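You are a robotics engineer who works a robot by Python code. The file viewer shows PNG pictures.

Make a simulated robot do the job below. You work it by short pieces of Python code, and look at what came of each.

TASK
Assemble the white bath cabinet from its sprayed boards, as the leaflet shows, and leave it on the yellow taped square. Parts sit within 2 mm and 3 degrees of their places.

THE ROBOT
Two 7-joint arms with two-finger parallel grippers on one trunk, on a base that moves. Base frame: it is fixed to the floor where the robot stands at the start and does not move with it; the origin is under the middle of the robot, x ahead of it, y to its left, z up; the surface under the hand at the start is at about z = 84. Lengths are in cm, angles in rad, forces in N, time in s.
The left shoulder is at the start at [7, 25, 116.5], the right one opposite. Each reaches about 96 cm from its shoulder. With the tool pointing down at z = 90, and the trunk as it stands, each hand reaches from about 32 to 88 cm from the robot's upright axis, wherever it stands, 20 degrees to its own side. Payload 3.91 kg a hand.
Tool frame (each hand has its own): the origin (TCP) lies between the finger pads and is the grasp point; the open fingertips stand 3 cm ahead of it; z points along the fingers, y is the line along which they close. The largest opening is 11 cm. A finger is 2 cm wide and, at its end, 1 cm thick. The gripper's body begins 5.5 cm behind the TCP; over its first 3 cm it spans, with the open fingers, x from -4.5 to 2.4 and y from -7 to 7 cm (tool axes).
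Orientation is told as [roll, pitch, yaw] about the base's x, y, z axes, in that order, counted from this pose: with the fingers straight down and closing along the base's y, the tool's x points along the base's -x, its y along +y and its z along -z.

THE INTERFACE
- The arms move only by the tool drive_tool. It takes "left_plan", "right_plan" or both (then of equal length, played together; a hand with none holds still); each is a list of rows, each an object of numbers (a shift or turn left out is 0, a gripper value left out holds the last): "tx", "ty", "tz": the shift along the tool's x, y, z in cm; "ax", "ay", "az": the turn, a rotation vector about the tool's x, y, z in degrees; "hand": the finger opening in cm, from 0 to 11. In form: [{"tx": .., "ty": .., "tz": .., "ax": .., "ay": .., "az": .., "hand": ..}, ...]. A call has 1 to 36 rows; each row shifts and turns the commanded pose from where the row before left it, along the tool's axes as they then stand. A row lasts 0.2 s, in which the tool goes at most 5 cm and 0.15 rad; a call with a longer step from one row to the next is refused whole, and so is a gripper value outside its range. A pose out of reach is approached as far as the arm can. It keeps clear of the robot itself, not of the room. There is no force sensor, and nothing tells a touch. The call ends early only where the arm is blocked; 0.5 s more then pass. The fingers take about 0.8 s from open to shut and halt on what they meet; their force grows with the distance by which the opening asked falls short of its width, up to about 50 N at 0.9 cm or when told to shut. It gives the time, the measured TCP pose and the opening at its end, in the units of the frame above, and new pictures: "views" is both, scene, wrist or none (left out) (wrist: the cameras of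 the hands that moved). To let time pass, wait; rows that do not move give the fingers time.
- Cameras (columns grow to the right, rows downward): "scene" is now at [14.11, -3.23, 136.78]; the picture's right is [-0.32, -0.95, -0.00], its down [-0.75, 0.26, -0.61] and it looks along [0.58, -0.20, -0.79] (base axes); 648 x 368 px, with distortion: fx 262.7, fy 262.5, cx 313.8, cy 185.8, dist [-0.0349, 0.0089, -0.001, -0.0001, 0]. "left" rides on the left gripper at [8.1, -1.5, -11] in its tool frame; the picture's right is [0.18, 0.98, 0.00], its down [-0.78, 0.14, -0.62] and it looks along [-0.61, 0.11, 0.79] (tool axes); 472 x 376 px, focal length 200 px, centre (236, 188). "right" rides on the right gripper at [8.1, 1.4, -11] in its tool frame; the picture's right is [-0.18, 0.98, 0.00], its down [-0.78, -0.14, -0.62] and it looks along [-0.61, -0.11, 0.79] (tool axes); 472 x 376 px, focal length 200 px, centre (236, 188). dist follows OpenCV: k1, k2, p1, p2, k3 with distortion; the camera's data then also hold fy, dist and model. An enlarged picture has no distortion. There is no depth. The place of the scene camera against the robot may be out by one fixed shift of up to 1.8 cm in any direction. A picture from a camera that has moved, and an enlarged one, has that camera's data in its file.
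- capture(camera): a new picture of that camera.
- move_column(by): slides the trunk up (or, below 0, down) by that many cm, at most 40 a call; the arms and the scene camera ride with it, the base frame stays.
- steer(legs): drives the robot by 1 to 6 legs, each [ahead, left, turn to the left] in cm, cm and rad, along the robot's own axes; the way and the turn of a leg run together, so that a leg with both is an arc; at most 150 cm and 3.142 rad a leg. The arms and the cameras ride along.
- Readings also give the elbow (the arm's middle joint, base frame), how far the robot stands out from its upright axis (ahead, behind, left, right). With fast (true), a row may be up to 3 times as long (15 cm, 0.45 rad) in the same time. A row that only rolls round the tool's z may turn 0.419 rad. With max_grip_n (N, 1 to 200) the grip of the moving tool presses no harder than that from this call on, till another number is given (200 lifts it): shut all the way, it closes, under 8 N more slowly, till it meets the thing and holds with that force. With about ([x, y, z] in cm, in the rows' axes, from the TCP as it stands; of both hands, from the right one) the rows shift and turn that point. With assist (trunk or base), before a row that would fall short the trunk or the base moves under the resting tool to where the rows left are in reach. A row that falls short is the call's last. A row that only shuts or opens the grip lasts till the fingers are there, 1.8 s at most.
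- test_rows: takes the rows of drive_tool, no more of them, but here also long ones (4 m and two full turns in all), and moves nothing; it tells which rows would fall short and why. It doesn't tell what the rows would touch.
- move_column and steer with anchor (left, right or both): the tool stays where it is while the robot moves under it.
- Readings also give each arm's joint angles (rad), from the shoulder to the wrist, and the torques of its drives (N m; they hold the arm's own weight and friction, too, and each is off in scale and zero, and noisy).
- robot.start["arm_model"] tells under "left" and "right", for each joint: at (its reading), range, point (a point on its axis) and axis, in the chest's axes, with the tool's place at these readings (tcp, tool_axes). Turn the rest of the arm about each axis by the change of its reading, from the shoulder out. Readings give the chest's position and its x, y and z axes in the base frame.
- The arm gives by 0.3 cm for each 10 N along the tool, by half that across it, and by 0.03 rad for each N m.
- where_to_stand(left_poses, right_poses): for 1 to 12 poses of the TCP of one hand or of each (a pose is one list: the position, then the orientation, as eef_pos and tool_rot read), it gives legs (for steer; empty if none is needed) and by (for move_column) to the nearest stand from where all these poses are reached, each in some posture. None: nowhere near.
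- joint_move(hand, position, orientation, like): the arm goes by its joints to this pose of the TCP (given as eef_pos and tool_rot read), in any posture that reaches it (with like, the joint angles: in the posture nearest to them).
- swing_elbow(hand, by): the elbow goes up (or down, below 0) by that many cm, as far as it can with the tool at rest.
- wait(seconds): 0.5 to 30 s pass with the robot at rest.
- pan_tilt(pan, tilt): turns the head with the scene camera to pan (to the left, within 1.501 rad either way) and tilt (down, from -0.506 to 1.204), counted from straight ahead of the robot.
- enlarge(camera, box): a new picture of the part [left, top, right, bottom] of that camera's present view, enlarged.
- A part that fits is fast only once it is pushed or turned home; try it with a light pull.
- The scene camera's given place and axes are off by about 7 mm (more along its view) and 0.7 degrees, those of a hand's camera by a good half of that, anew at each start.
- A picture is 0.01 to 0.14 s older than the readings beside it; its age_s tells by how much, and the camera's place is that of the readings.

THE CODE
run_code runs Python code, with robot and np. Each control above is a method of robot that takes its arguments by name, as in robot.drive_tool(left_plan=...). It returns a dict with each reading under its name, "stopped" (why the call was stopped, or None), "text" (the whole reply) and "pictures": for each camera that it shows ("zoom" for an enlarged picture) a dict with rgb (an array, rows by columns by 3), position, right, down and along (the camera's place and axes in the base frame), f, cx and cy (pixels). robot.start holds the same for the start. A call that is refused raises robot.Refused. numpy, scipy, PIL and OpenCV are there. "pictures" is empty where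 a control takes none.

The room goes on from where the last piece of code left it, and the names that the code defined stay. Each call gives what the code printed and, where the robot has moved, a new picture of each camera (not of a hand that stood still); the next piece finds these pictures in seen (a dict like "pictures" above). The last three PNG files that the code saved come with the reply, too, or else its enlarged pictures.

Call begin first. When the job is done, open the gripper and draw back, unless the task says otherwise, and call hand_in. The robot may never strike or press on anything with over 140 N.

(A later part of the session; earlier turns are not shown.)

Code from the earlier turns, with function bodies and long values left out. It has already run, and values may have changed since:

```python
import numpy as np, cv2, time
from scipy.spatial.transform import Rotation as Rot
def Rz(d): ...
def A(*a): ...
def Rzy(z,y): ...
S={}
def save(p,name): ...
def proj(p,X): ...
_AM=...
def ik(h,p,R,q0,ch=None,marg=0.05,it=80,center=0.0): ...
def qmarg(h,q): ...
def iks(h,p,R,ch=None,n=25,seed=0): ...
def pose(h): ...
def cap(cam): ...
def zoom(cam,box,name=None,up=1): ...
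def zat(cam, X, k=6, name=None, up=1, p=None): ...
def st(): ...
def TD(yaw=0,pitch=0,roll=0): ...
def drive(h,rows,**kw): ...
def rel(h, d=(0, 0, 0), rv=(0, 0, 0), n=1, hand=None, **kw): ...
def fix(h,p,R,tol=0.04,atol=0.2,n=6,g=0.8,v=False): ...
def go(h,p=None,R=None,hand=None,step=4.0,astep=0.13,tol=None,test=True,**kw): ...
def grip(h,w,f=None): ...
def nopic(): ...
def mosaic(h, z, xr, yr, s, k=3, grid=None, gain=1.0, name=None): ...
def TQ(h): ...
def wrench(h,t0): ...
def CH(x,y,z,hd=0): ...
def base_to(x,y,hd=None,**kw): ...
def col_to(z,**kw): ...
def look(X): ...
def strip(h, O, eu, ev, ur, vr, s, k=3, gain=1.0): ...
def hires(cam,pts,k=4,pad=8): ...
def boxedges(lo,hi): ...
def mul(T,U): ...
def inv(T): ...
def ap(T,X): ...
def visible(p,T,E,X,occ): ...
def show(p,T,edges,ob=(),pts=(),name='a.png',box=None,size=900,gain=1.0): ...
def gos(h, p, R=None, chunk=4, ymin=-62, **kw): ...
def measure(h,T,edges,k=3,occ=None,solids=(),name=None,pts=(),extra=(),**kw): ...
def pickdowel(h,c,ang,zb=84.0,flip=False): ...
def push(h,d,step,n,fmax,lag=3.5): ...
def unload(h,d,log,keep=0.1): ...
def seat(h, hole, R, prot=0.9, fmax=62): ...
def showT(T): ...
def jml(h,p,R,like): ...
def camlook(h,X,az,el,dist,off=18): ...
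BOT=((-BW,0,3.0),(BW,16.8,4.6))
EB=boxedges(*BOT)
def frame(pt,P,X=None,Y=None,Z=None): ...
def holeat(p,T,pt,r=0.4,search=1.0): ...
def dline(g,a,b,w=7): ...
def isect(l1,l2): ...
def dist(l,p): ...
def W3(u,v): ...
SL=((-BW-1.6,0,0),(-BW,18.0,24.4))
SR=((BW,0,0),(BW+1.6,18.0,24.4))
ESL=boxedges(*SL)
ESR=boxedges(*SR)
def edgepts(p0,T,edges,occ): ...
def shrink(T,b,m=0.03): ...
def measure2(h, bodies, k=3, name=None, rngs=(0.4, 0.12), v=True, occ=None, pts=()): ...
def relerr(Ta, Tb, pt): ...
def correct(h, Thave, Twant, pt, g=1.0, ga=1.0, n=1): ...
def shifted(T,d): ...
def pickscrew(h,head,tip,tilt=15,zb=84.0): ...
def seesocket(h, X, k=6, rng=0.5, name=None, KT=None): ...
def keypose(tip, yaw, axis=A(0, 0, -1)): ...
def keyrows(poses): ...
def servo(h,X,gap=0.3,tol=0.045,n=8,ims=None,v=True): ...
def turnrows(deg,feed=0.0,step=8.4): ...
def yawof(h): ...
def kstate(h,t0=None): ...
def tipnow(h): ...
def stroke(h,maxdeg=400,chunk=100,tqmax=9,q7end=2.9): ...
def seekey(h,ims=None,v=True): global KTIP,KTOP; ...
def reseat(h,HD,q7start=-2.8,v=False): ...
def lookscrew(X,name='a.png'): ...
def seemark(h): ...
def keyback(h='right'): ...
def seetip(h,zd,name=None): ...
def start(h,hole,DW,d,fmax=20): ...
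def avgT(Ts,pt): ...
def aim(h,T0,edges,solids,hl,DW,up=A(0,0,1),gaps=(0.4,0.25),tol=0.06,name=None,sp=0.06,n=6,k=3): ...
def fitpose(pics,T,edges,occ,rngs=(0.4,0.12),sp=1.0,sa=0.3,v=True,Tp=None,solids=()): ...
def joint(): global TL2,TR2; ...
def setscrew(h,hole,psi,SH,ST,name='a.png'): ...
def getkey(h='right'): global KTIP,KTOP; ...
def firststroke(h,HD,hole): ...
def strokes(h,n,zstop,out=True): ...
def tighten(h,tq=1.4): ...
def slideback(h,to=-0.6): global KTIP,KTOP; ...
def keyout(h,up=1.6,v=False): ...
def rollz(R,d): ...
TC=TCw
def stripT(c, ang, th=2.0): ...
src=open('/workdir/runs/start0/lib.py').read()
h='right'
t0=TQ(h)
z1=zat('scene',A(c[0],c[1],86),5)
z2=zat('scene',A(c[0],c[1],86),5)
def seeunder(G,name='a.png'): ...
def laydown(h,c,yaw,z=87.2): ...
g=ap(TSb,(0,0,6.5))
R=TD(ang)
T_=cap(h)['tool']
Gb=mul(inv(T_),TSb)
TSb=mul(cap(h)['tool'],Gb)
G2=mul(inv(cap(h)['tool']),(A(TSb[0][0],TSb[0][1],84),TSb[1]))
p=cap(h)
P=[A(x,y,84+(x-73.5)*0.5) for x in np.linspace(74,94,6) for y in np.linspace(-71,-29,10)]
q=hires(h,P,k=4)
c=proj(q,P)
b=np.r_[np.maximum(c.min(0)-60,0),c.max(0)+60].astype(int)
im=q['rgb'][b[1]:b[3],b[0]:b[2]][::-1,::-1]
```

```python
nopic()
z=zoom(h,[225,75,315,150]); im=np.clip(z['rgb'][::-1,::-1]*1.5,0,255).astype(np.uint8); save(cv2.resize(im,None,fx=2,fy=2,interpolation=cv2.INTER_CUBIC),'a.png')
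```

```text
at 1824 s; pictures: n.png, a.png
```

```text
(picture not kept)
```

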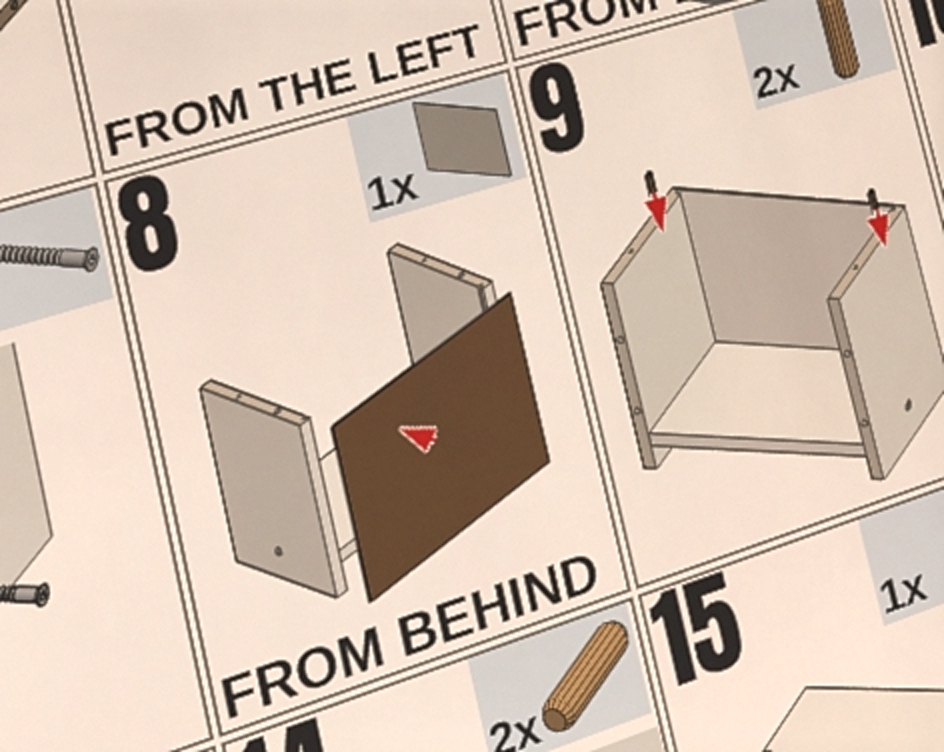

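```python
nopic()
gos(h,A(62,-15,116),TD(0))
base_to(2,20,0); look(A(65,15,84)); st()
gos(h,A(78,2,112),TD(0,-15),hand=6)
TOP=((-15.95,0,0),(15.95,18,1.6)); ETOP=boxedges(*TOP)     # X right, Y back, Z up; origin front edge, underside
BK=((-14.875,0,0),(14.875,24.8,0.3)); EBK=boxedges(*BK)     # lying: Y from the near edge, Z = white face
TT=frame((0,0,0),(66.1,2.2,84),Y=A(1,0,0),Z=A(0,0,1)); TB=frame((0,0,0),(68.7,1.7,85.6),Y=A(1,0,0),Z=A(0,0,1))
(TT,TB),p=measure2(h,[(TT,ETOP,[TOP],0.3,0.5),(TB,EBK,[BK],0.3,0.5)],name='a.png'); showT(TT); showT(TB)
```

```text
left [ 53.57  67.75 131.99] rpy [-0.2 -0.1  9.7] open 2.59 q [ 1.71  1.31 -1.39  1.8   1.68 -1.86  0.68] elb [ 21.  83. 140.]
right [ 68.19   6.53 115.63] rpy [-0.3  0.1  9.7] open 0.0 q [ 1.39  0.49 -1.38  1.46  1.4  -1.66  0.77] elb [ 44. -22. 132.]
base [ 1.7 20.3 -0. ] chestz 138.28 t 1830.2
fit shift [0.04 0.   0.14] turn [-0.18 -0.16 -0.36] +Y+Z:6/0.001 -X+Z:32/0.001 +X+Z:57/0.001
fit shift [ 0.04 -0.06  0.06] turn [-0.14 -0.42 -0.32] +Y+Z:119/0.001 -X+Z:71/0.007 +X+Z:94/0.006
o [66.16  2.27 84.09] X [-0.006 -1.     0.003] Y [ 1.    -0.006  0.003] Z [-0.003  0.003  1.   ]
o [68.75  1.74 85.52] X [-0.006 -1.     0.002] Y [ 1.    -0.006  0.007] Z [-0.007  0.003  1.   ]
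at 1831 s; pictures: scene, right, left, n.png, a.png
```

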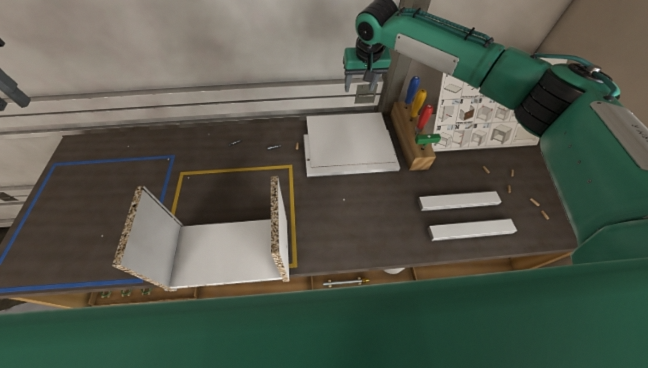

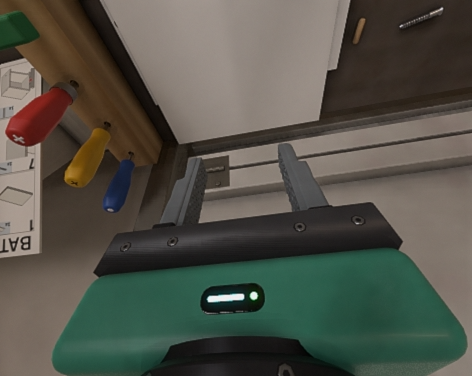

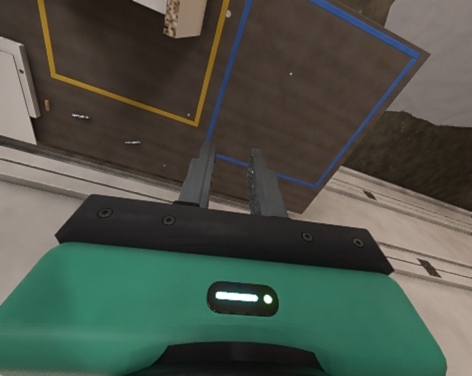

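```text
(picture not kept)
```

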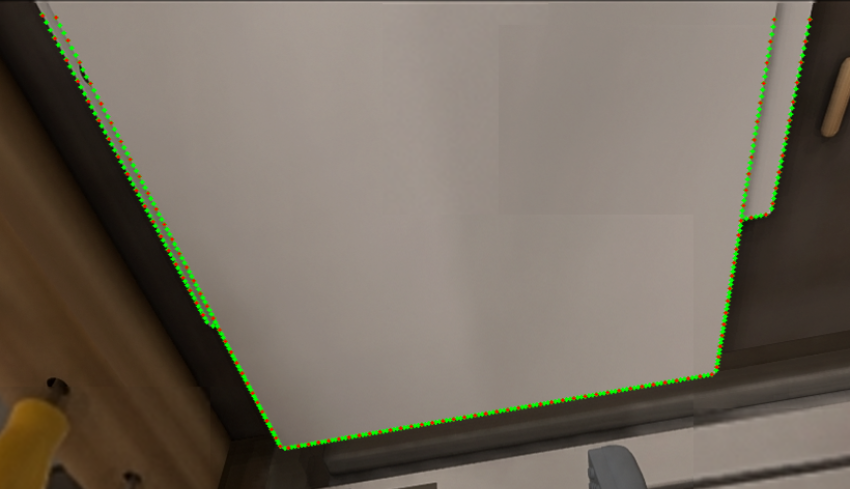

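```python
nopic()
gos(h,A(82,1.7,94),TD(0),hand=7); go(h,A(82,1.7,89.4),TD(0),step=2,tol=0.1)
log=push(h,(0,0,-1),0.15,10,8,lag=0.4); print(pose(h)[0])
z1=zat('scene',A(78,2,86),4)
rel(h,(-2.5,0,0),n=4); print(pose(h)[0])
z2=zat('scene',A(78,2,86),4); save(np.vstack([z1['rgb'],z2['rgb']]),'a.png')
```

```text
right hand would fall short: row 5 (row 5: the arm is stretched; short by 0.3 cm and 0.0 rad; the last pose is in reach with the trunk moved by -5.0 cm; with assist the robot looks for a place from which the rows are in reach)
Traceback (most recent call last):
  File "code147", line 2, in <module>
    gos(h,A(82,1.7,94),TD(0),hand=7); go(h,A(82,1.7,89.4),TD(0),step=2,tol=0.1)
    ~~~^^^^^^^^^^^^^^^^^^^^^^^^^^^^^
Stop: reach
at 1831 s; pictures: scene, n.png
```

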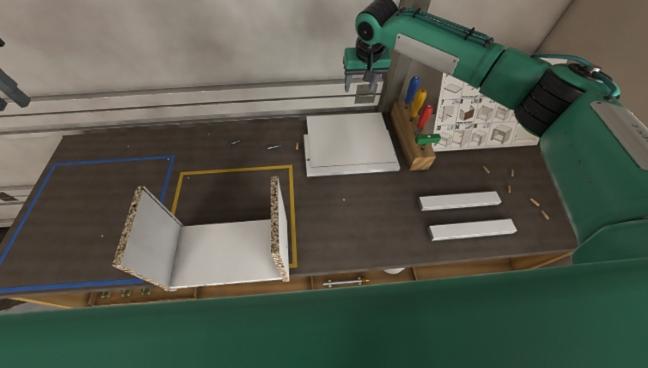

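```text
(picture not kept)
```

```python
nopic()
col_to(126); st()
gos(h,A(82,1.7,94),TD(0),hand=7); go(h,A(82,1.7,89.4),TD(0),step=2,tol=0.1)
log=push(h,(0,0,-1),0.15,10,8,lag=0.4); print(pose(h)[0])
z1=zat('scene',A(78,2,86),4)
rel(h,(-2.5,0,0),n=4); print(pose(h)[0])
z2=zat('scene',A(78,2,86),4); save(np.vstack([z1['rgb'],z2['rgb']]),'a.png'); st()
```

```text
left [ 53.53  67.8  119.87] rpy [-0.2 -0.1  9.7] open 2.59 q [ 1.73  1.31 -1.41  1.79  1.68 -1.86  0.68] elb [ 21.  83. 128.]
right [77.95  1.91 99.75] rpy [ -0.2 -14.8  -0.2] open 6.0 q [ 1.36  0.49 -1.41  1.26  1.19 -1.39  0.78] elb [ 44. -22. 119.]
base [ 1.7 20.3 -0. ] chestz 125.62 t 1833.2
push 0.30/1 0.34/1 0.43/2 0.43/2 0.58/4 0.54/9
[81.94821913  1.75993781 88.94      ]
[79.46657555  1.88259651 88.87      ]
left [ 53.54  67.8  119.67] rpy [-0.2 -0.1  9.8] open 2.59 q [ 1.73  1.31 -1.42  1.79  1.68 -1.86  0.68] elb [ 21.  83. 128.]
right [79.47  1.88 88.87] rpy [ 0.1  0.1 -0.2] open 7.03 q [ 1.27  0.28 -1.41  0.78  1.31 -1.41  0.5 ] elb [ 46. -14. 114.]
base [ 1.7 20.3 -0. ] chestz 125.8 t 1842.7
at 1843 s; pictures: scene, right, left, n.png, a.png
```

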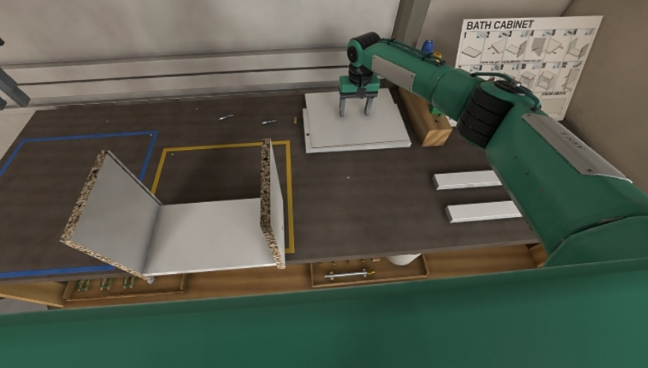

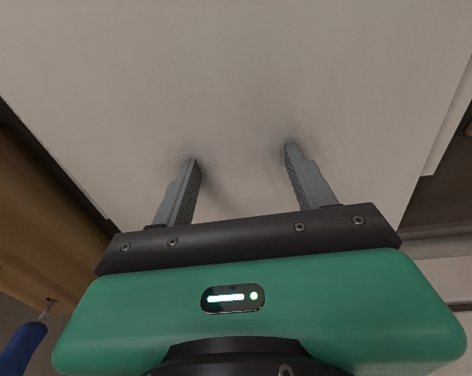

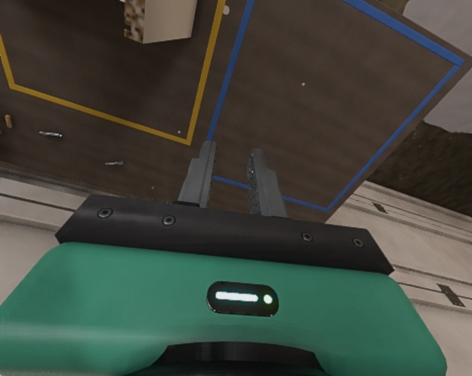

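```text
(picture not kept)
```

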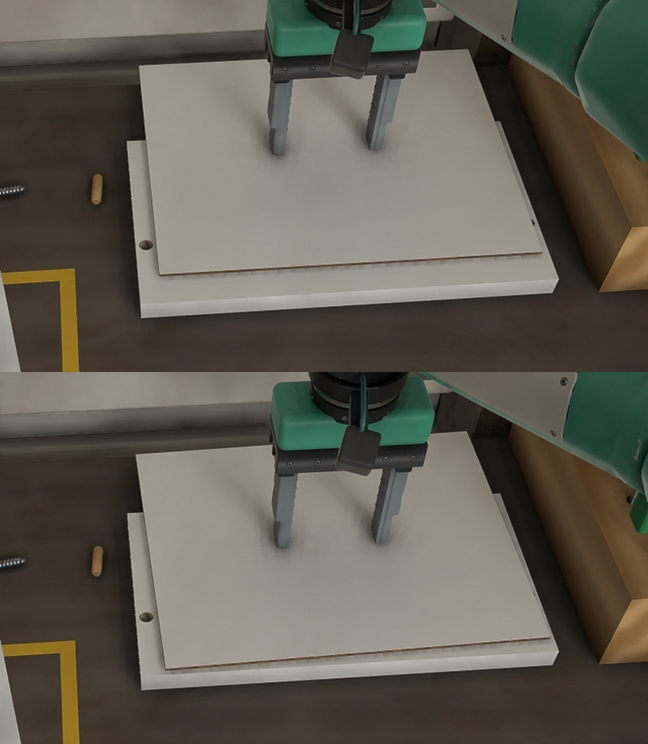

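```python
nopic()
for i in range(3):
    rel(h,(-3,0.1,0),n=4); print(pose(h)[0].round(2))
rel(h,(0,0,3),n=3)
gos(h,A(76,2,110),TD(0,-5))
TB=(TB[0]+A(-11.3,0.3,0),TB[1])
(TT,TB),p=measure2(h,[(TT,ETOP,[TOP],0.3,0.5),(TB,EBK,[BK],0.6,2)],name='a.png',rngs=(0.8,0.3,0.12)); showT(TT); showT(TB)
```

```text
[76.56  1.89 88.91]
[73.49  1.97 88.85]
[70.44  2.13 88.99]
fit shift [-0.07 -0.09  0.05] turn [-0.16  0.08  0.05] +Y+Z:127/0.002 -X+Z:58/0.001 +X+Z:72/0.001
fit shift [ 0.45 -0.21  1.29] turn [ 0.21 -2.46  1.38] +Y+Z:85/0.041 -X+Z:52/0.003 +X+Z:71/0.002
o [66.09  2.17 84.16] X [-0.005 -1.     0.006] Y [ 1.    -0.005  0.001] Z [-0.001  0.006  1.   ]
o [57.93  1.35 85.95] X [ 0.018 -1.    -0.001] Y [0.999 0.018 0.05 ] Z [-0.05  -0.002  0.999]
at 1849 s; pictures: scene, right, n.png, a.png
```

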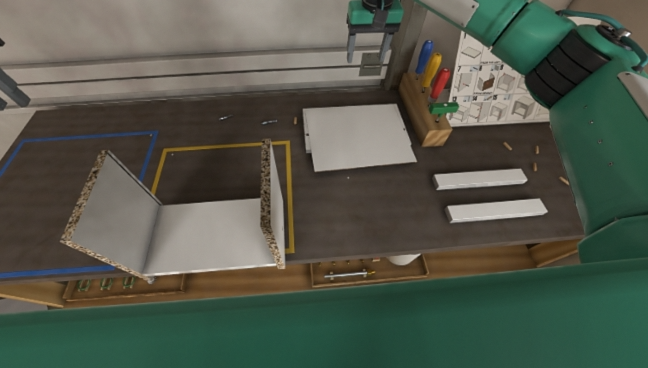

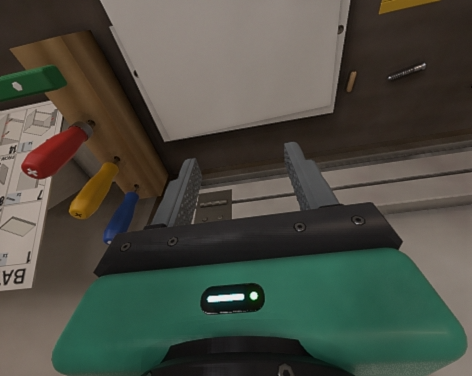

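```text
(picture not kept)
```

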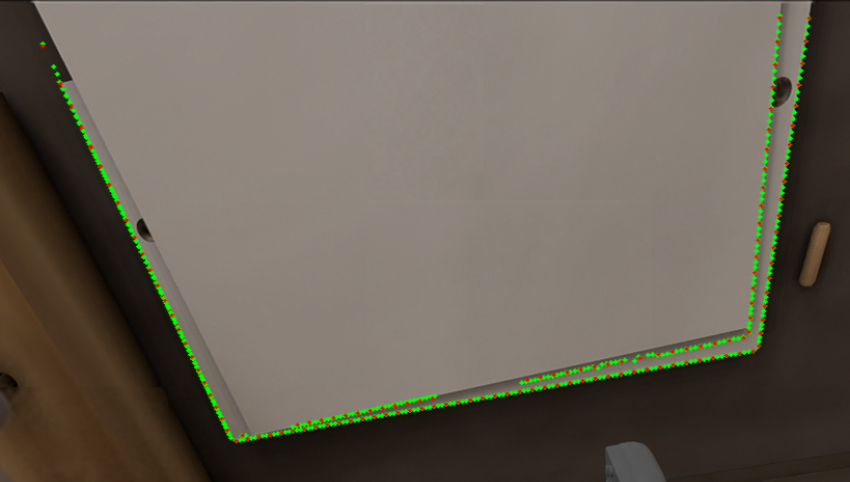

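```python
nopic()
z2=zat('scene',A(70,2,86),4,'a.png',up=1.5)
gos(h,A(62,2,112),TD(0,-5))
im=mosaic(h,85.9,(52,88),(-18,22),22,grid=5,name='b.png')
```

```text
at 1851 s; pictures: scene, right, n.png, a.png, b.png
```

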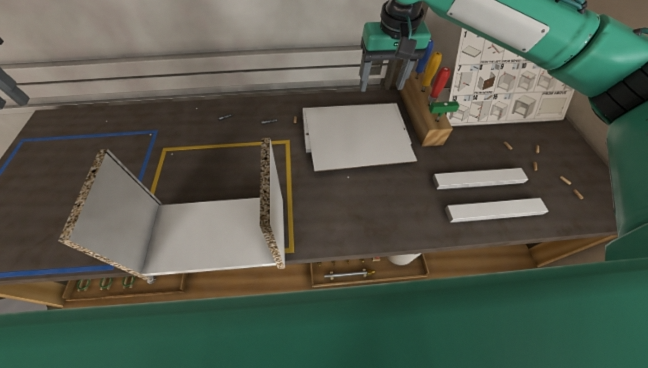

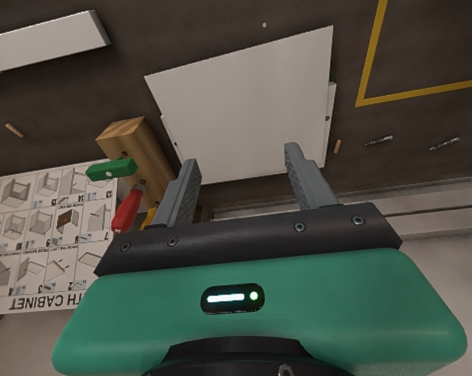

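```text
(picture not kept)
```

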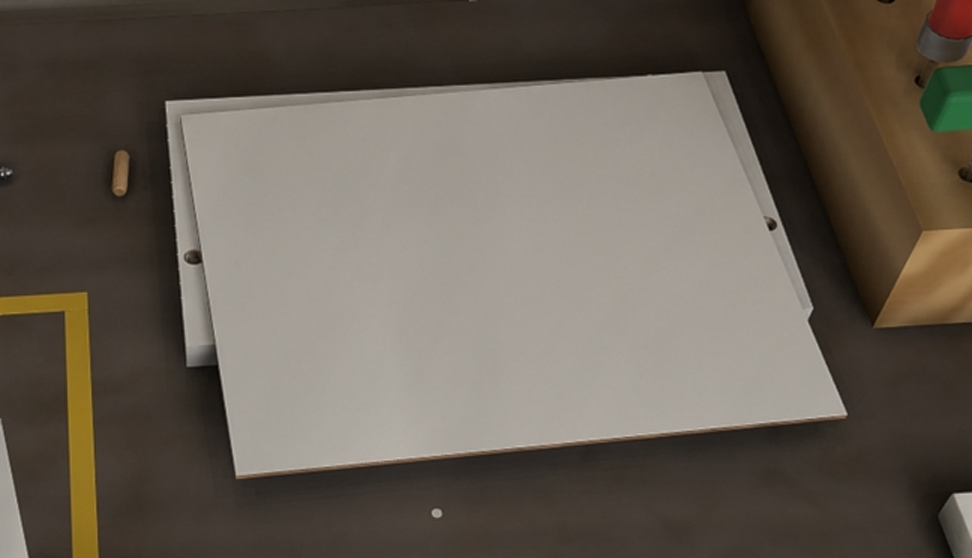

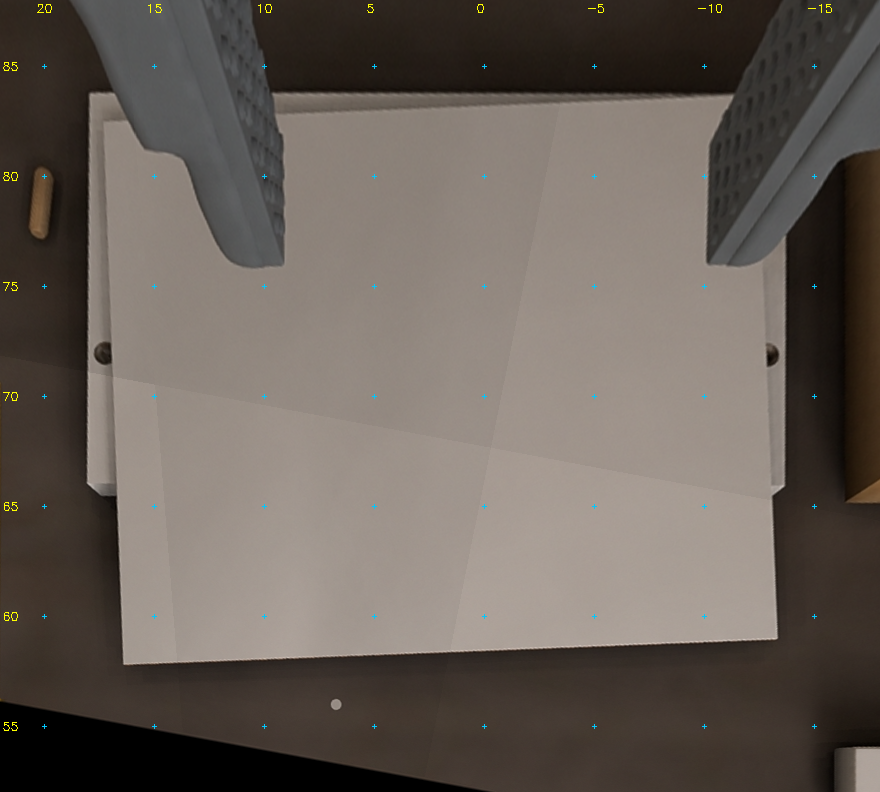

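```python
nopic()
gos(h,A(80,2.2,100),TD(0),hand=10); gos(h,A(85.9,2.2,91),TD(0),step=3); go(h,A(85.9,2.2,87.6),TD(0),step=1.5,tol=0.15); st()
t0=TQ(h)
go(h,A(83,2.2,87.6),TD(0),step=1); print(wrench(h,t0).round(1))
go(h,A(64,2.2,87.6),TD(0),step=1.5); st()
z2=zat('scene',A(50,2,86),2.5,'a.png',up=1.3)
```

```text
right hand would fall short: row 4 (row 4: joint 4 at its end (1 is at the shoulder); short by 2.2 cm and 0.0 rad; the last pose is in reach with the trunk moved by -15.0 cm; with assist the robot looks for a place from which the rows are in reach)
Traceback (most recent call last):
  File "code151", line 2, in <module>
    gos(h,A(80,2.2,100),TD(0),hand=10); gos(h,A(85.9,2.2,91),TD(0),step=3); go(h,A(85.9,2.2,87.6),TD(0),step=1.5,tol=0.15); st()
                                        ~~~^^^^^^^^^^^^^^^^^^^^^^^^^^^^^^^
Stop: reach
at 1853 s; pictures: scene, right, n.png
```

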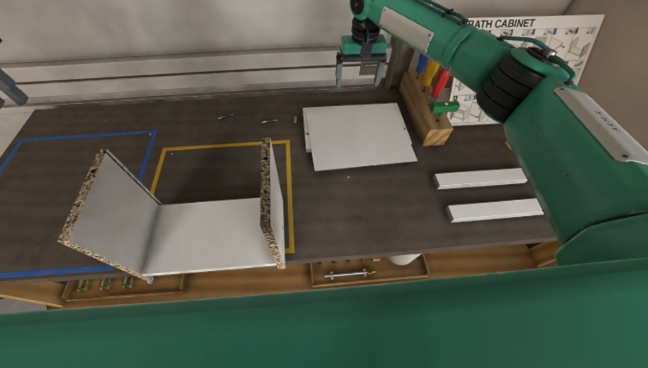

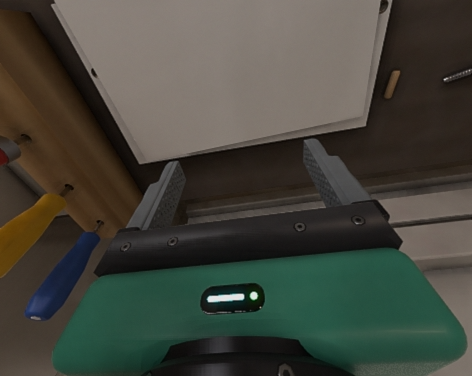

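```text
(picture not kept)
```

```python
nopic()
rel('left',(0,0,8),n=3); rel(h,(0,0,5),n=2); col_to(120)
R=TD(0,-10)
gos(h,A(85.7,2.2,91),R,step=3); go(h,A(85.7,2.2,87.6),R,step=1.5,tol=0.15); st()
t0=TQ(h)
go(h,A(83,2.2,87.6),R,step=1); print(wrench(h,t0).round(1))
go(h,A(64,2.2,87.6),R,step=1.5); st()
z2=zat('scene',A(50,2,86),2.5,'a.png',up=1.3)
```

```text
left [ 53.52  67.8  121.83] rpy [-0.2 -0.1  9.7] open 2.59 q [ 1.89  1.24 -1.4   1.7   1.75 -2.01  0.68] elb [ 23.  82. 125.]
right [85.78  2.11 87.53] rpy [-0.1 -9.9 -0.2] open 10.04 q [ 1.33  0.19 -1.36  0.61  1.23 -1.31  0.42] elb [ 47. -11. 111.]
base [ 1.7 20.3 -0. ] chestz 119.94 t 1859.3
[ 0.3 -0.1 -2.6]
left [ 53.6   67.74 121.87] rpy [-0.2 -0.1  9.7] open 2.59 q [ 1.9   1.24 -1.41  1.7   1.75 -2.02  0.68] elb [ 23.  82. 125.]
right [63.97  2.35 87.64] rpy [  0.3 -10.1  -0.3] open 10.04 q [ 1.23  0.68 -1.44  1.71  1.14 -1.42  1.05] elb [ 40. -29. 109.]
base [ 1.7 20.2 -0. ] chestz 119.8 t 1864.0
at 1864 s; pictures: scene, right, left, n.png, a.png
```

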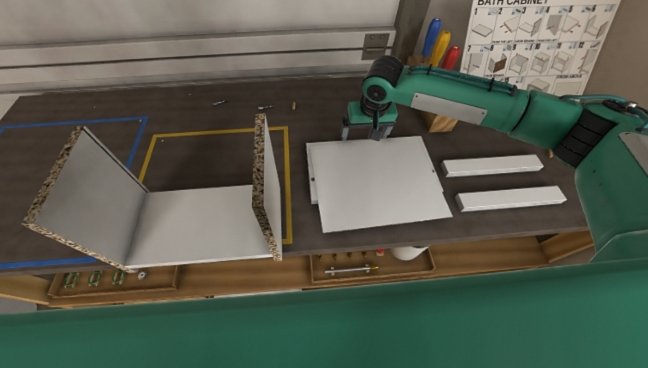

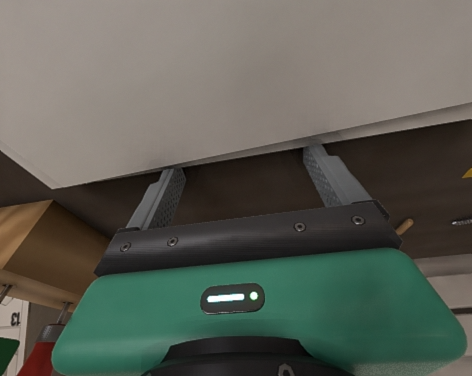

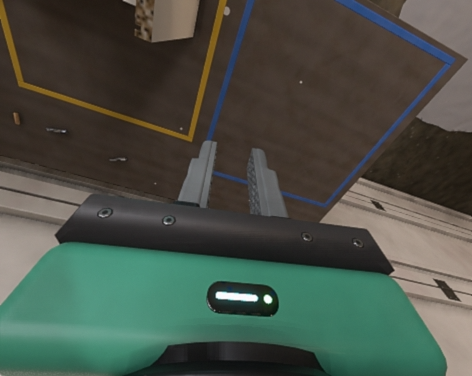

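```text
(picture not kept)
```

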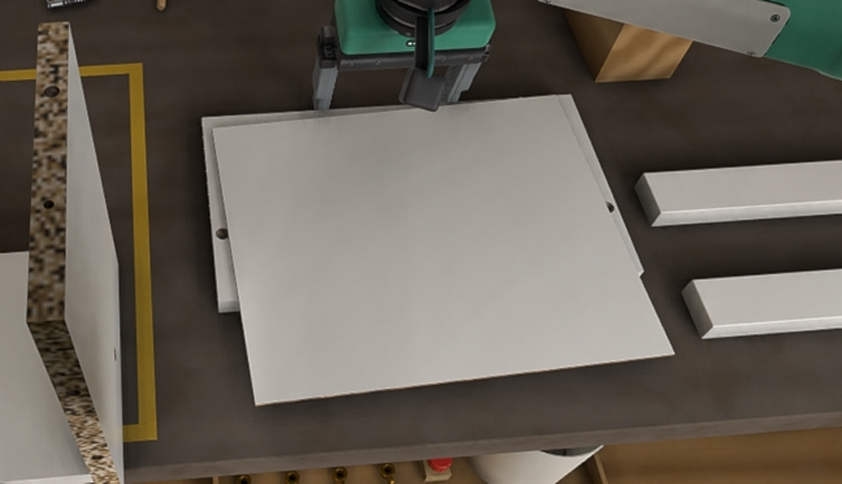

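```python
nopic()
rel(h,(0.6,0,0)); base_to(-12,20,0,anchor='right'); st()
go(h,A(53.1,2.2,87.6),R,step=1.5); rel(h,(0.8,0,0)); rel(h,(0,0,5),n=2)
gos(h,A(38,2,112),TD(0,5),hand=10)
TT=frame((0,0,0),(34.3,2.2,84),Y=A(1,0,0),Z=A(0,0,1)); TB=frame((0,0,0),(26.6,1.55,85.6),Y=Rz(2.2)@A(1,0,0),Z=A(0,0,1))
im=mosaic(h,85.9,(22,56),(-18,22),20,grid=5,name='b.png'); st()
```

```text
left [ 39.92  67.4  121.89] rpy [-0.2 -0.1  9.7] open 2.59 q [ 1.9   1.24 -1.41  1.7   1.75 -2.02  0.68] elb [ 10.  82. 125.]
right [64.52  2.24 87.52] rpy [  0.1 -10.1  -0. ] open 10.04 q [ 1.29  0.42 -1.41  1.12  1.21 -1.36  0.71] elb [ 31. -20. 110.]
base [-12.   19.6   0.1] chestz 119.68 t 1867.9
left [ 39.88  67.38 121.86] rpy [-0.2 -0.1  9.7] open 2.59 q [ 1.92  1.23 -1.44  1.69  1.76 -2.01  0.68] elb [ 10.  82. 125.]
right [ 38.09   1.95 112.24] rpy [ 0.2  4.6 -0.2] open 10.04 q [ 1.7   0.77 -1.41  1.96  1.83 -1.79  1.24] elb [ 25. -31. 124.]
base [-12.   19.6   0.1] chestz 119.34 t 1874.7
at 1875 s; pictures: scene, right, left, n.png, b.png
```

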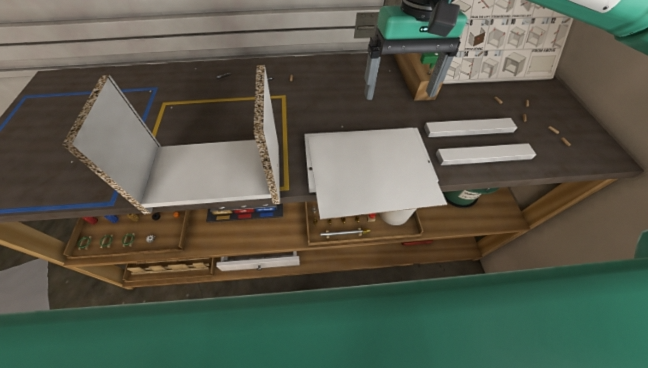

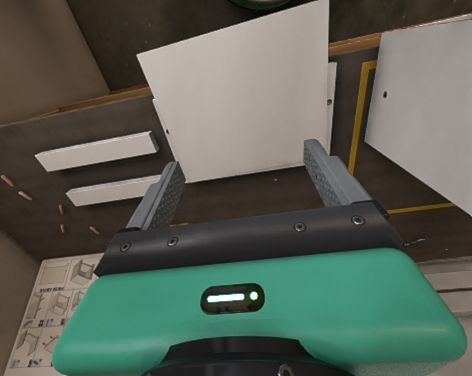

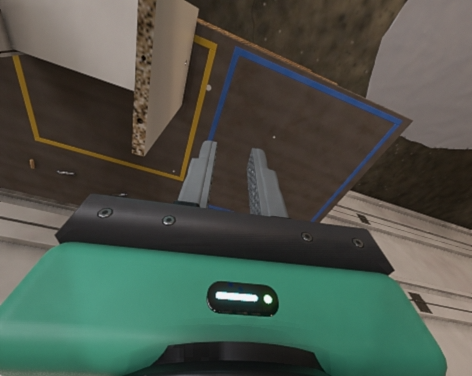

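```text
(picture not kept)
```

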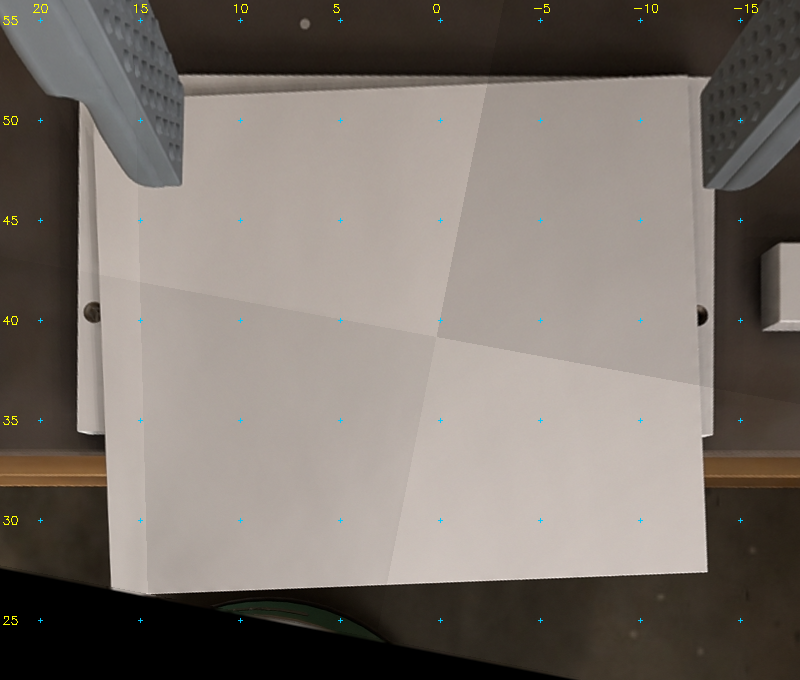

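```python
nopic()
rel('right',(0,0,3)); col_to(132)
hl='left'
EC=ESL+ESR+EB; SOLC=[SL,SR,BOT]
Ts=[]; ims=[]
for y in (56.5,42,27.5):
    gos(hl,A(46,y+1.2,124),TD(0,10),hand=11)
    T,p,ob=measure(hl,TC,[e for e in ESL+ESR if e[4] in('-X+Z','+X+Z','-Y+Z','+Y+Z','-X-Y','+X-Y')],solids=SOLC,sp=0.3,sa=0.5,rngs=(0.3,0.1)); showT(T); Ts.append(T)
    if y!=42:
        sx=-1 if y>42 else 1
        im=strip(hl,ap(T,(sx*15.15,0,24.4)),T[1][:,1],T[1][:,0],(-1,19),(-1.6,1.6),48,k=5)
        for yy in range(0,19): cv2.line(im,(int((yy+1)*48),0),(int((yy+1)*48),12 if yy%5 else 25),(255,255,0),1)
        ims.append(im)
save(np.vstack(ims),'a.png'); showT(TC)
```

```text
fit shift [-0.4   0.12  0.24] turn [-0.01  0.02  0.32] +Y+Z:6/0.002 -X+Z:69/0.003 +X+Z:57/0.009
o [31.68 41.56 84.25] X [ 0.006 -1.     0.   ] Y [ 1.     0.006 -0.   ] Z [0. 0. 1.]
fit shift [-0.11  0.21 -0.04] turn [-0.14  0.13  0.34] -Y+Z:5/0.006 -X+Z:64/0.004 +X+Z:60/0.005 +X-Y:80/0.004 +Y+Z:6/0.002 -X+Z:52/0.015 +X+Z:54/0.018 -X-Y:22/0.002
o [31.86 41.62 83.98] X [ 0.006 -1.     0.003] Y [ 1.     0.006 -0.002] Z [0.002 0.003 1.   ]
fit shift [-0.18  0.13  0.03] turn [-0.01  0.12  0.39] +Y+Z:6/0.003 -X+Z:56/0.005 +X+Z:62/0.007 +X-Y:76/0.004 +Y+Z:6/0.002 +X+Z:62/0.012
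o [31.82 41.57 84.04] X [ 0.007 -1.     0.   ] Y [ 1.     0.007 -0.002] Z [0.002 0.    1.   ]
o [32.  41.5 84. ] X [ 0. -1.  0.] Y [1. 0. 0.] Z [0. 0. 1.]
at 1882 s; pictures: scene, right, left, n.png, a.png
```

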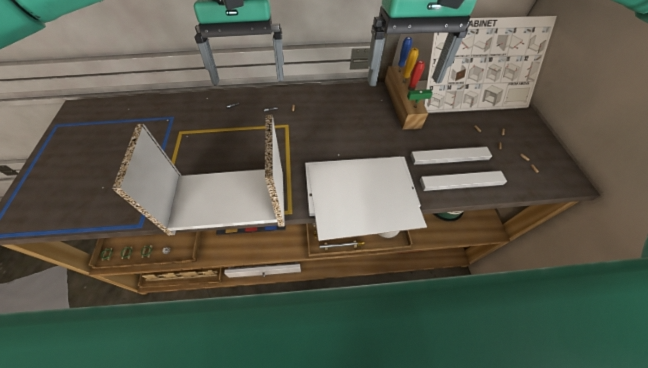

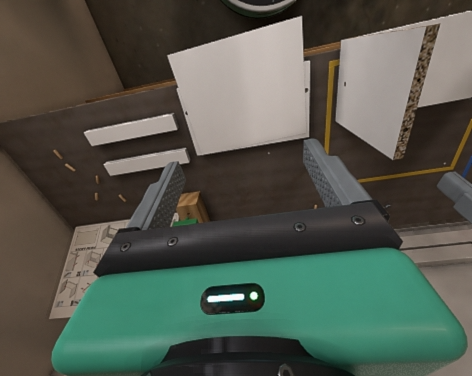

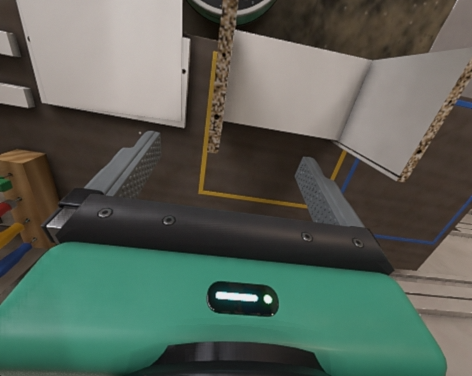

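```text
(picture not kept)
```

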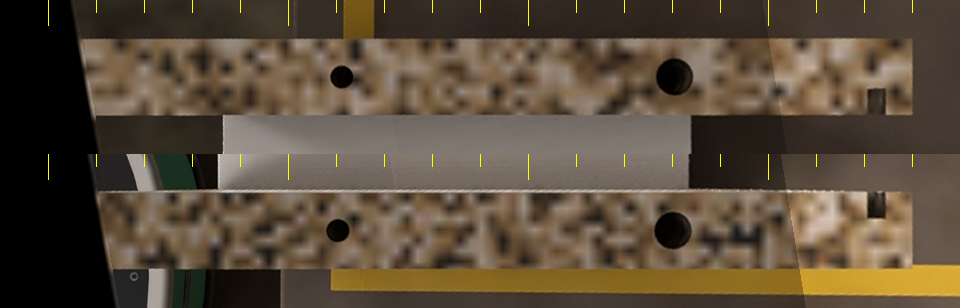

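```python
nopic()
TC=frame((0,0,0),(31.82,41.58,84),Y=Rz(0.37)@A(1,0,0),Z=A(0,0,1))
import inspect
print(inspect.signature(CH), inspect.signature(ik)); print(src[src.find('def CH'):src.find('def CH')+400]); print(_AM['right']['rng'].round(2)); st()
RGl=Rz(2.2)@Rzy((1,0,0),(0,0,1)); RGr=Rz(2.2)@Rzy((1,0,0),(0,0,-1))
```

```text
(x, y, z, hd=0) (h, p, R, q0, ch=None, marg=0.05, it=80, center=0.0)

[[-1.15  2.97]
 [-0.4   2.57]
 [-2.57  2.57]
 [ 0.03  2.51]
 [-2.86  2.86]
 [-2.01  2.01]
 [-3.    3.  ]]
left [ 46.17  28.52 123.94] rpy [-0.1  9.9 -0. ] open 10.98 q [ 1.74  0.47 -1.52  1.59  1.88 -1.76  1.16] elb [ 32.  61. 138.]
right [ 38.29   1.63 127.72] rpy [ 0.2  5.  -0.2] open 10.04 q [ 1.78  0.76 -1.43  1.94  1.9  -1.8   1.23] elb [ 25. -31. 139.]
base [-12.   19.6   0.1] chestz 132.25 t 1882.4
at 1882 s; pictures: n.png
```

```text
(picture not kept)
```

```python
nopic()
for b in [(-22,22,120,0),(-22,30,126,0),(-24,35,126,-10)]:
    for nm,R in (('camleft',RGl),('camright',RGr)):
        for P in (A(30.8,1.7,85.75),A(22,1.4,85.75)):
            print(b,nm,P[0],[(q.round(2).tolist(),round(qmarg('right',q),2)) for q in iks('right',P,R,CH(*b),n=14)[:2]])
for b in [(-15,45,140,0),(-12,35,138,0)]:
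  for z in (131,105):
    print(b,z,[(q.round(2).tolist(),round(qmarg('right',q),2)) for q in iks('right',A(49,41.7,z),TD(90),CH(*b),n=14)[:2]])
```

```text
(-22, 22, 120, 0) camleft 30.8 [([-0.2, 0.36, -0.39, 2.03, 2.08, 0.48, -0.29], 0.48), ([-0.29, 0.02, -0.12, 2.03, -0.42, -0.19, 1.97], 0.42)]
(-22, 22, 120, 0) camleft 22.0 [([-0.49, 0.25, -0.26, 2.18, 1.9, 0.33, -0.25], 0.33), ([-0.53, -0.01, -0.1, 2.18, -0.46, -0.09, 1.97], 0.33)]
(-22, 22, 120, 0) camright 30.8 [([0.78, 0.87, -1.71, 2.03, -0.92, -1.35, 0.38], 0.48), ([-0.28, 0.05, -0.14, 2.03, -0.57, -0.21, -0.99], 0.46)]
(-22, 22, 120, 0) camright 22.0 [([-0.54, -0.08, -0.06, 2.18, 0.34, -0.09, -2.01], 0.32), ([-0.54, -0.19, 0.01, 2.18, -2.13, 0.17, 0.41], 0.21)]
(-22, 30, 126, 0) camleft 30.8 [([-0.3, 0.14, -0.0, 1.87, 1.83, 0.01, -0.12], 0.54), ([-0.3, 0.13, 0.0, 1.87, -0.12, -0.0, 1.82], 0.54)]
(-22, 30, 126, 0) camleft 22.0 [([-0.53, 0.26, -0.06, 2.01, -2.07, -0.17, -2.44], 0.5), ([-0.53, 0.12, 0.04, 2.01, -0.17, 0.09, 1.86], 0.5)]
(-22, 30, 126, 0) camright 30.8 [([-0.3, 0.14, 0.0, 1.87, -0.53, -0.0, -0.91], 0.54), ([-0.3, 0.13, 0.0, 1.87, 0.59, -0.0, -2.03], 0.53)]
(-22, 30, 126, 0) camright 22.0 [([-0.53, 0.2, -0.02, 2.01, 0.75, 0.12, -2.16], 0.5), ([-0.52, 0.34, -0.12, 2.01, -1.87, -0.24, 0.55], 0.5)]
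(-24, 35, 126, -10) camleft 30.8 [([-0.09, 0.29, -0.21, 1.72, 1.84, 0.03, -0.01], 0.69), ([-0.1, 0.25, -0.17, 1.72, -2.14, 0.02, -2.34], 0.65)]
(-24, 35, 126, -10) camleft 22.0 [([-0.31, 0.36, -0.18, 1.9, -2.05, -0.08, -2.38], 0.62), ([-0.33, 0.29, -0.12, 1.9, 0.01, 0.04, 1.8], 0.62)]
(-24, 35, 126, -10) camright 30.8 [([0.8, 0.86, -1.7, 1.72, -1.1, -1.02, 0.69], 0.79), ([-0.1, 0.27, -0.19, 1.72, -0.89, -0.02, -0.44], 0.67)]
(-24, 35, 126, -10) camright 22.0 [([-0.32, 0.32, -0.15, 1.9, 0.74, 0.05, -2.05], 0.62), ([-0.31, 0.38, -0.2, 1.9, -1.9, -0.11, 0.63], 0.62)]
(-15, 45, 140, 0) 131 []
(-15, 45, 140, 0) 105 [([1.18, 0.27, -1.39, 1.32, -1.95, 1.54, 2.58], 0.42)]
(-12, 35, 138, 0) 131 []
(-12, 35, 138, 0) 105 [([1.21, 0.09, -1.41, 1.27, -1.94, 1.58, 2.72], 0.28)]
at 1882 s; pictures: n.png
```

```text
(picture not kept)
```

```python
nopic()
for b in [(-15,45,146,0),(-15,45,152,0),(-12,50,150,0),(-8,50,146,0),(-8,45,150,10)]:
  for z in (131,105):
    q,e=ik('right',A(49,41.7,z),TD(90),[1.43,0.5,-1.42,1.5,1.47,-1.61,-0.8],CH(*b),center=0.3); print(b,z,q.round(2),round(e,2),round(qmarg('right',q),2))
print(robot.start['text'][:1500])
```

```text
(-15, 45, 146, 0) 131 [ 1.69  0.31 -1.66  1.4   1.7  -1.54 -0.49] 0.0 0.47
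(-15, 45, 146, 0) 105 [ 1.19  0.25 -1.56  1.23  1.25 -1.38 -0.56] 0.0 0.63
(-15, 45, 152, 0) 131 [ 1.58  0.31 -1.65  1.41  1.6  -1.5  -0.48] 0.0 0.51
(-15, 45, 152, 0) 105 [ 1.08  0.21 -1.51  1.12  1.16 -1.32 -0.63] 0.0 0.61
(-12, 50, 150, 0) 131 [ 1.63  0.46 -1.66  1.59  1.63 -1.5  -0.45] 0.0 0.5
(-12, 50, 150, 0) 105 [ 1.1   0.38 -1.54  1.35  1.18 -1.34 -0.56] 0.0 0.67
(-8, 50, 146, 0) 131 [ 1.73  0.5  -1.68  1.72  1.71 -1.52 -0.36] 0.0 0.49
(-8, 50, 146, 0) 105 [ 1.17  0.45 -1.59  1.56  1.21 -1.37 -0.42] 0.0 0.63
(-8, 45, 150, 10) 131 [ 1.65  0.63 -1.67  1.82  1.62 -1.5  -0.21] 0.0 0.51
(-8, 45, 150, 10) 105 [ 1.07  0.55 -1.55  1.59  1.13 -1.34 -0.31] 0.0 0.67
clock: 0.0
left_eef_pos: [64.89, -6.57, 114.2]
left_tool_rot: [-0.001, 0.001, 0.002]
left_opening: 11.01
left_joint angles: [1.583, -0.024, -1.073, 1.105, 1.34, -2.014, 1.08]
left_joint torques: [26.01, -0.19, 5.02, 1.65, -0.18, -0.15, -0.47]
left_elbow: [47.1, 22.48, 118.12]
right_eef_pos: [39.89, -41.76, 112.14]
right_tool_rot: [0.0, 0.002, 0.0]
right_opening: 11.0
right_joint angles: [1.229, 1.405, -0.733, 2.175, -1.319, 2.011, -2.339]
right_joint torques: [10.16, 6.88, 7.68, -2.75, -0.01, 0.12, 0.04]
right_elbow: [15.0, -64.49, 115.1]
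trunk travel left (down, up): [-60.0, 34.0]
robot x, y, heading: [-0.11, 0.11, 0.002]
stands out: [70.4, 29.0, 31.5, 72.3]
chest position: [0.4, -0.11, 116.5]
chest axes: [[1.0, 0.0, -0.0036], [0.0, 1.0, 0.002], [0.0036, -0.002, 1.0]]
head pan, tilt: [-0.332, 0.909]
at 1882 s; pictures: n.png
```

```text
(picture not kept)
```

```python
nopic()
def simpath(h,q,poses,ch,v=True):
    for a,b in zip(poses[:-1],poses[1:]):
        n=max(2,int(np.linalg.norm(A(b[0])-A(a[0]))/3),int(np.linalg.norm(Rot.from_matrix(b[1]@a[1].T).as_rotvec())/0.1)); rv=Rot.from_matrix(b[1]@a[1].T).as_rotvec(); m=9; em=0
        for i in range(1,n+1):
            q,e=ik(h,A(a[0])+(A(b[0])-A(a[0]))*i/n,Rot.from_rotvec(rv*i/n).as_matrix()@a[1],q,ch,center=0.1); m=min(m,qmarg(h,q)); em=max(em,e)
        if v: print(np.round(b[0],1),q.round(2),'marg %.2f err %.2f'%(m,em))
    return q
ch=CH(-22,28,124,0)
q0,e=ik('right',A(36,0,114),TD(90),[1.43,0.5,-1.42,1.5,1.47,-1.61,-0.8],ch,center=0.3); print(q0.round(2),e)
qp=simpath('right',q0,[(A(36,0,114),TD(90)),(A(36,0,114),TD(0)),(A(36,0,114),TD(-90)),(A(31,1.7,100),RGl),(A(31,1.7,85.75),RGl),(A(21,1.4,85.75),RGl),(A(21,1.4,100),RGl)],ch)
```

```text
[ 1.82  0.89 -1.68  1.76  1.74 -1.63 -0.71] 1.0353992153713108e-07
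[ 36.   0. 114.] [ 1.84  0.89 -1.7   1.76  1.75 -1.62  0.86] marg 0.39 err 0.00
[ 36.   0. 114.] [ 1.87  0.89 -1.74  1.76  1.77 -1.6   2.42] marg 0.39 err 0.00
[ 31.    1.7 100. ] [-0.21  0.15 -0.02  2.26 -0.02 -0.48  1.74] marg 0.15 err 0.00
[31.   1.7 85.8] [-0.3   0.09 -0.01  1.93  0.08 -0.06  1.57] marg 0.33 err 0.00
[21.   1.4 85.8] [-0.56  0.1   0.01  2.09  0.22  0.04  1.44] marg 0.42 err 0.00
[ 21.    1.4 100. ] [-0.51  0.06  0.07  2.45  0.18 -0.38  1.49] marg 0.06 err 0.00
at 1882 s; pictures: n.png
```

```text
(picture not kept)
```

```python
nopic()
gos(hl,A(50,62,128),TD(0),hand=11); gos(h,A(46,-6,120),TD(0),hand=3)
base_to(-25,30,0); col_to(128); look(A(35,5,86))
gos(h,A(33,0,114),TD(-88)); st()
gos(h,A(20,1.3,96),RGl,astep=0.1); st()
gos(h,A(20,1.3,85.8),RGl); st()
```

```text
left [ 36.79  72.21 123.83] rpy [ 0.1  0.2 -0.3] open 10.98 q [ 1.79  1.03 -1.5   1.53  1.67 -1.83  0.52] elb [  4.  89. 134.]
right [3.2920e+01 1.1000e-01 1.1402e+02] rpy [ -0.1  -0.1 -87.9] open 2.99 q [ 1.59  0.96 -1.47  1.81  1.61 -1.68  2.38] elb [  7. -26. 129.]
base [-24.8  30.2  -0.1] chestz 128.44 t 1896.5
left [ 37.02  72.12 123.78] rpy [ 0.1  0.2 -0.4] open 10.98 q [ 1.78  1.02 -1.5   1.52  1.67 -1.83  0.52] elb [  4.  88. 134.]
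right [20.08  1.12 95.89] rpy [ 90.2   0.  -87.8] open 2.99 q [-0.52  0.45 -0.13  2.22 -1.14 -0.32  3.02] elb [-34. -12.  96.]
base [-24.8  30.2  -0.1] chestz 128.49 t 1902.3
left [ 36.8   72.28 123.77] rpy [ 0.1  0.2 -0.3] open 10.98 q [ 1.78  1.02 -1.5   1.52  1.67 -1.83  0.52] elb [  4.  88. 134.]
right [20.07  1.57 85.88] rpy [ 89.8   0.1 -87.8] open 2.99 q [-0.48 -0.09  0.19  1.94 -1.13  0.28  2.7 ] elb [-35.   9.  92.]
base [-24.8  30.2  -0.1] chestz 128.42 t 1904.0
at 1904 s; pictures: scene, right, left, n.png
```

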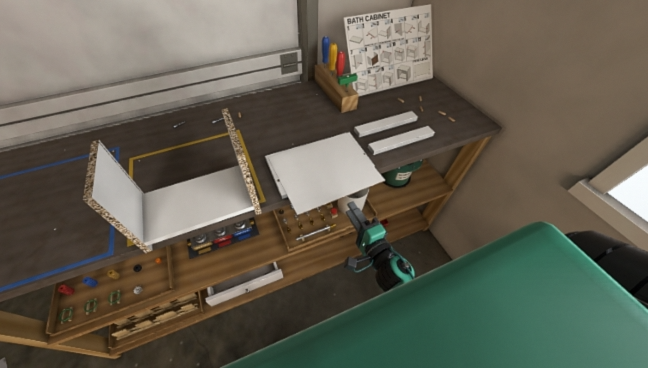

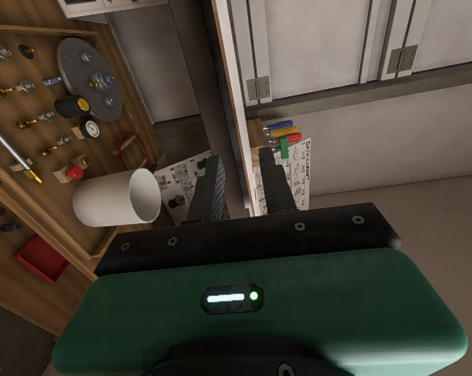

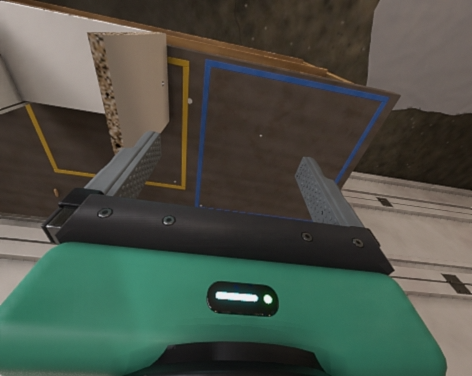

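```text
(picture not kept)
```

```python
nopic()
rel(hl,(0,0,5),n=2); col_to(116)
jml(h,A(20.5,1.3,85.8),RGl,[-0.5,0.1,0,2.2,0,-0.35,1.57]); st()
go(h,A(22.5,1.4,85.8),RGl,hand=3,tol=0.15)
z=zoom(h,[150,60,330,210],'a.png',up=1.5)
TB,p,ob=measure(h,TB,EBK,solids=[BK],sp=0.3,sa=0.4,name='b.png'); showT(TB)
```

```text
left [ 36.83  72.17 116.53] rpy [ 0.1  0.2 -0.3] open 10.98 q [ 1.86  0.98 -1.48  1.46  1.7  -1.92  0.51] elb [  5.  87. 123.]
right [20.42  1.34 85.75] rpy [ 90.    0.  -87.7] open 2.99 q [-0.51  0.16  0.06  2.28  0.09 -0.2   1.66] elb [-35.  -1.  81.]
base [-24.8  30.2  -0.1] chestz 116.11 t 1909.3
fit shift [ 1.54  0.01 -0.14] turn [ 0.07 -0.01  0.  ] -Y-Z:68/0.006 -Y+Z:68/0.004
o [28.14  1.56 85.46] X [ 0.038 -0.999 -0.001] Y [0.999 0.038 0.   ] Z [-0.    -0.001  1.   ]
at 1912 s; pictures: scene, right, left, n.png, a.png, b.png
```

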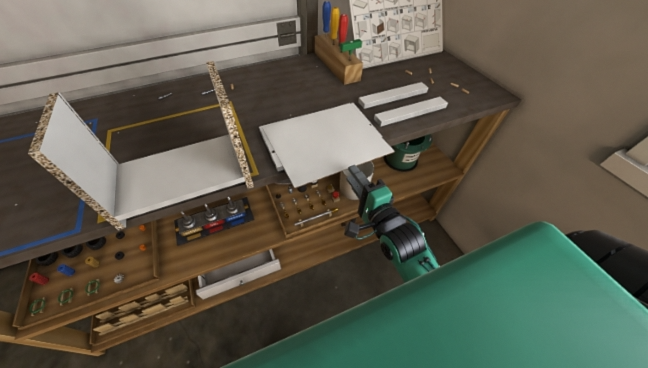

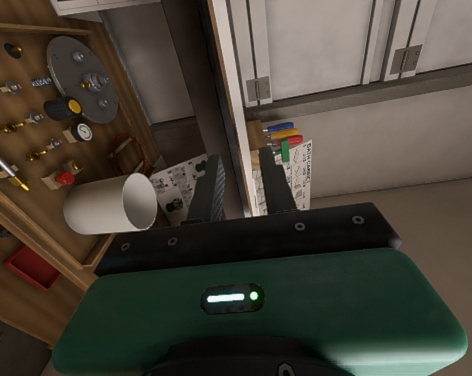

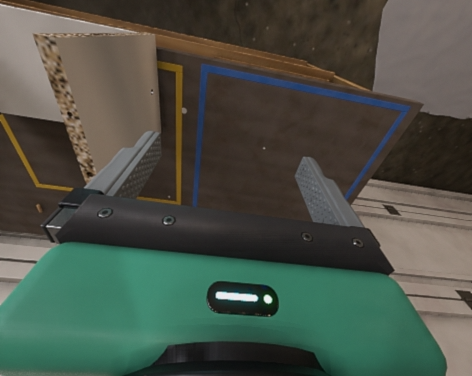

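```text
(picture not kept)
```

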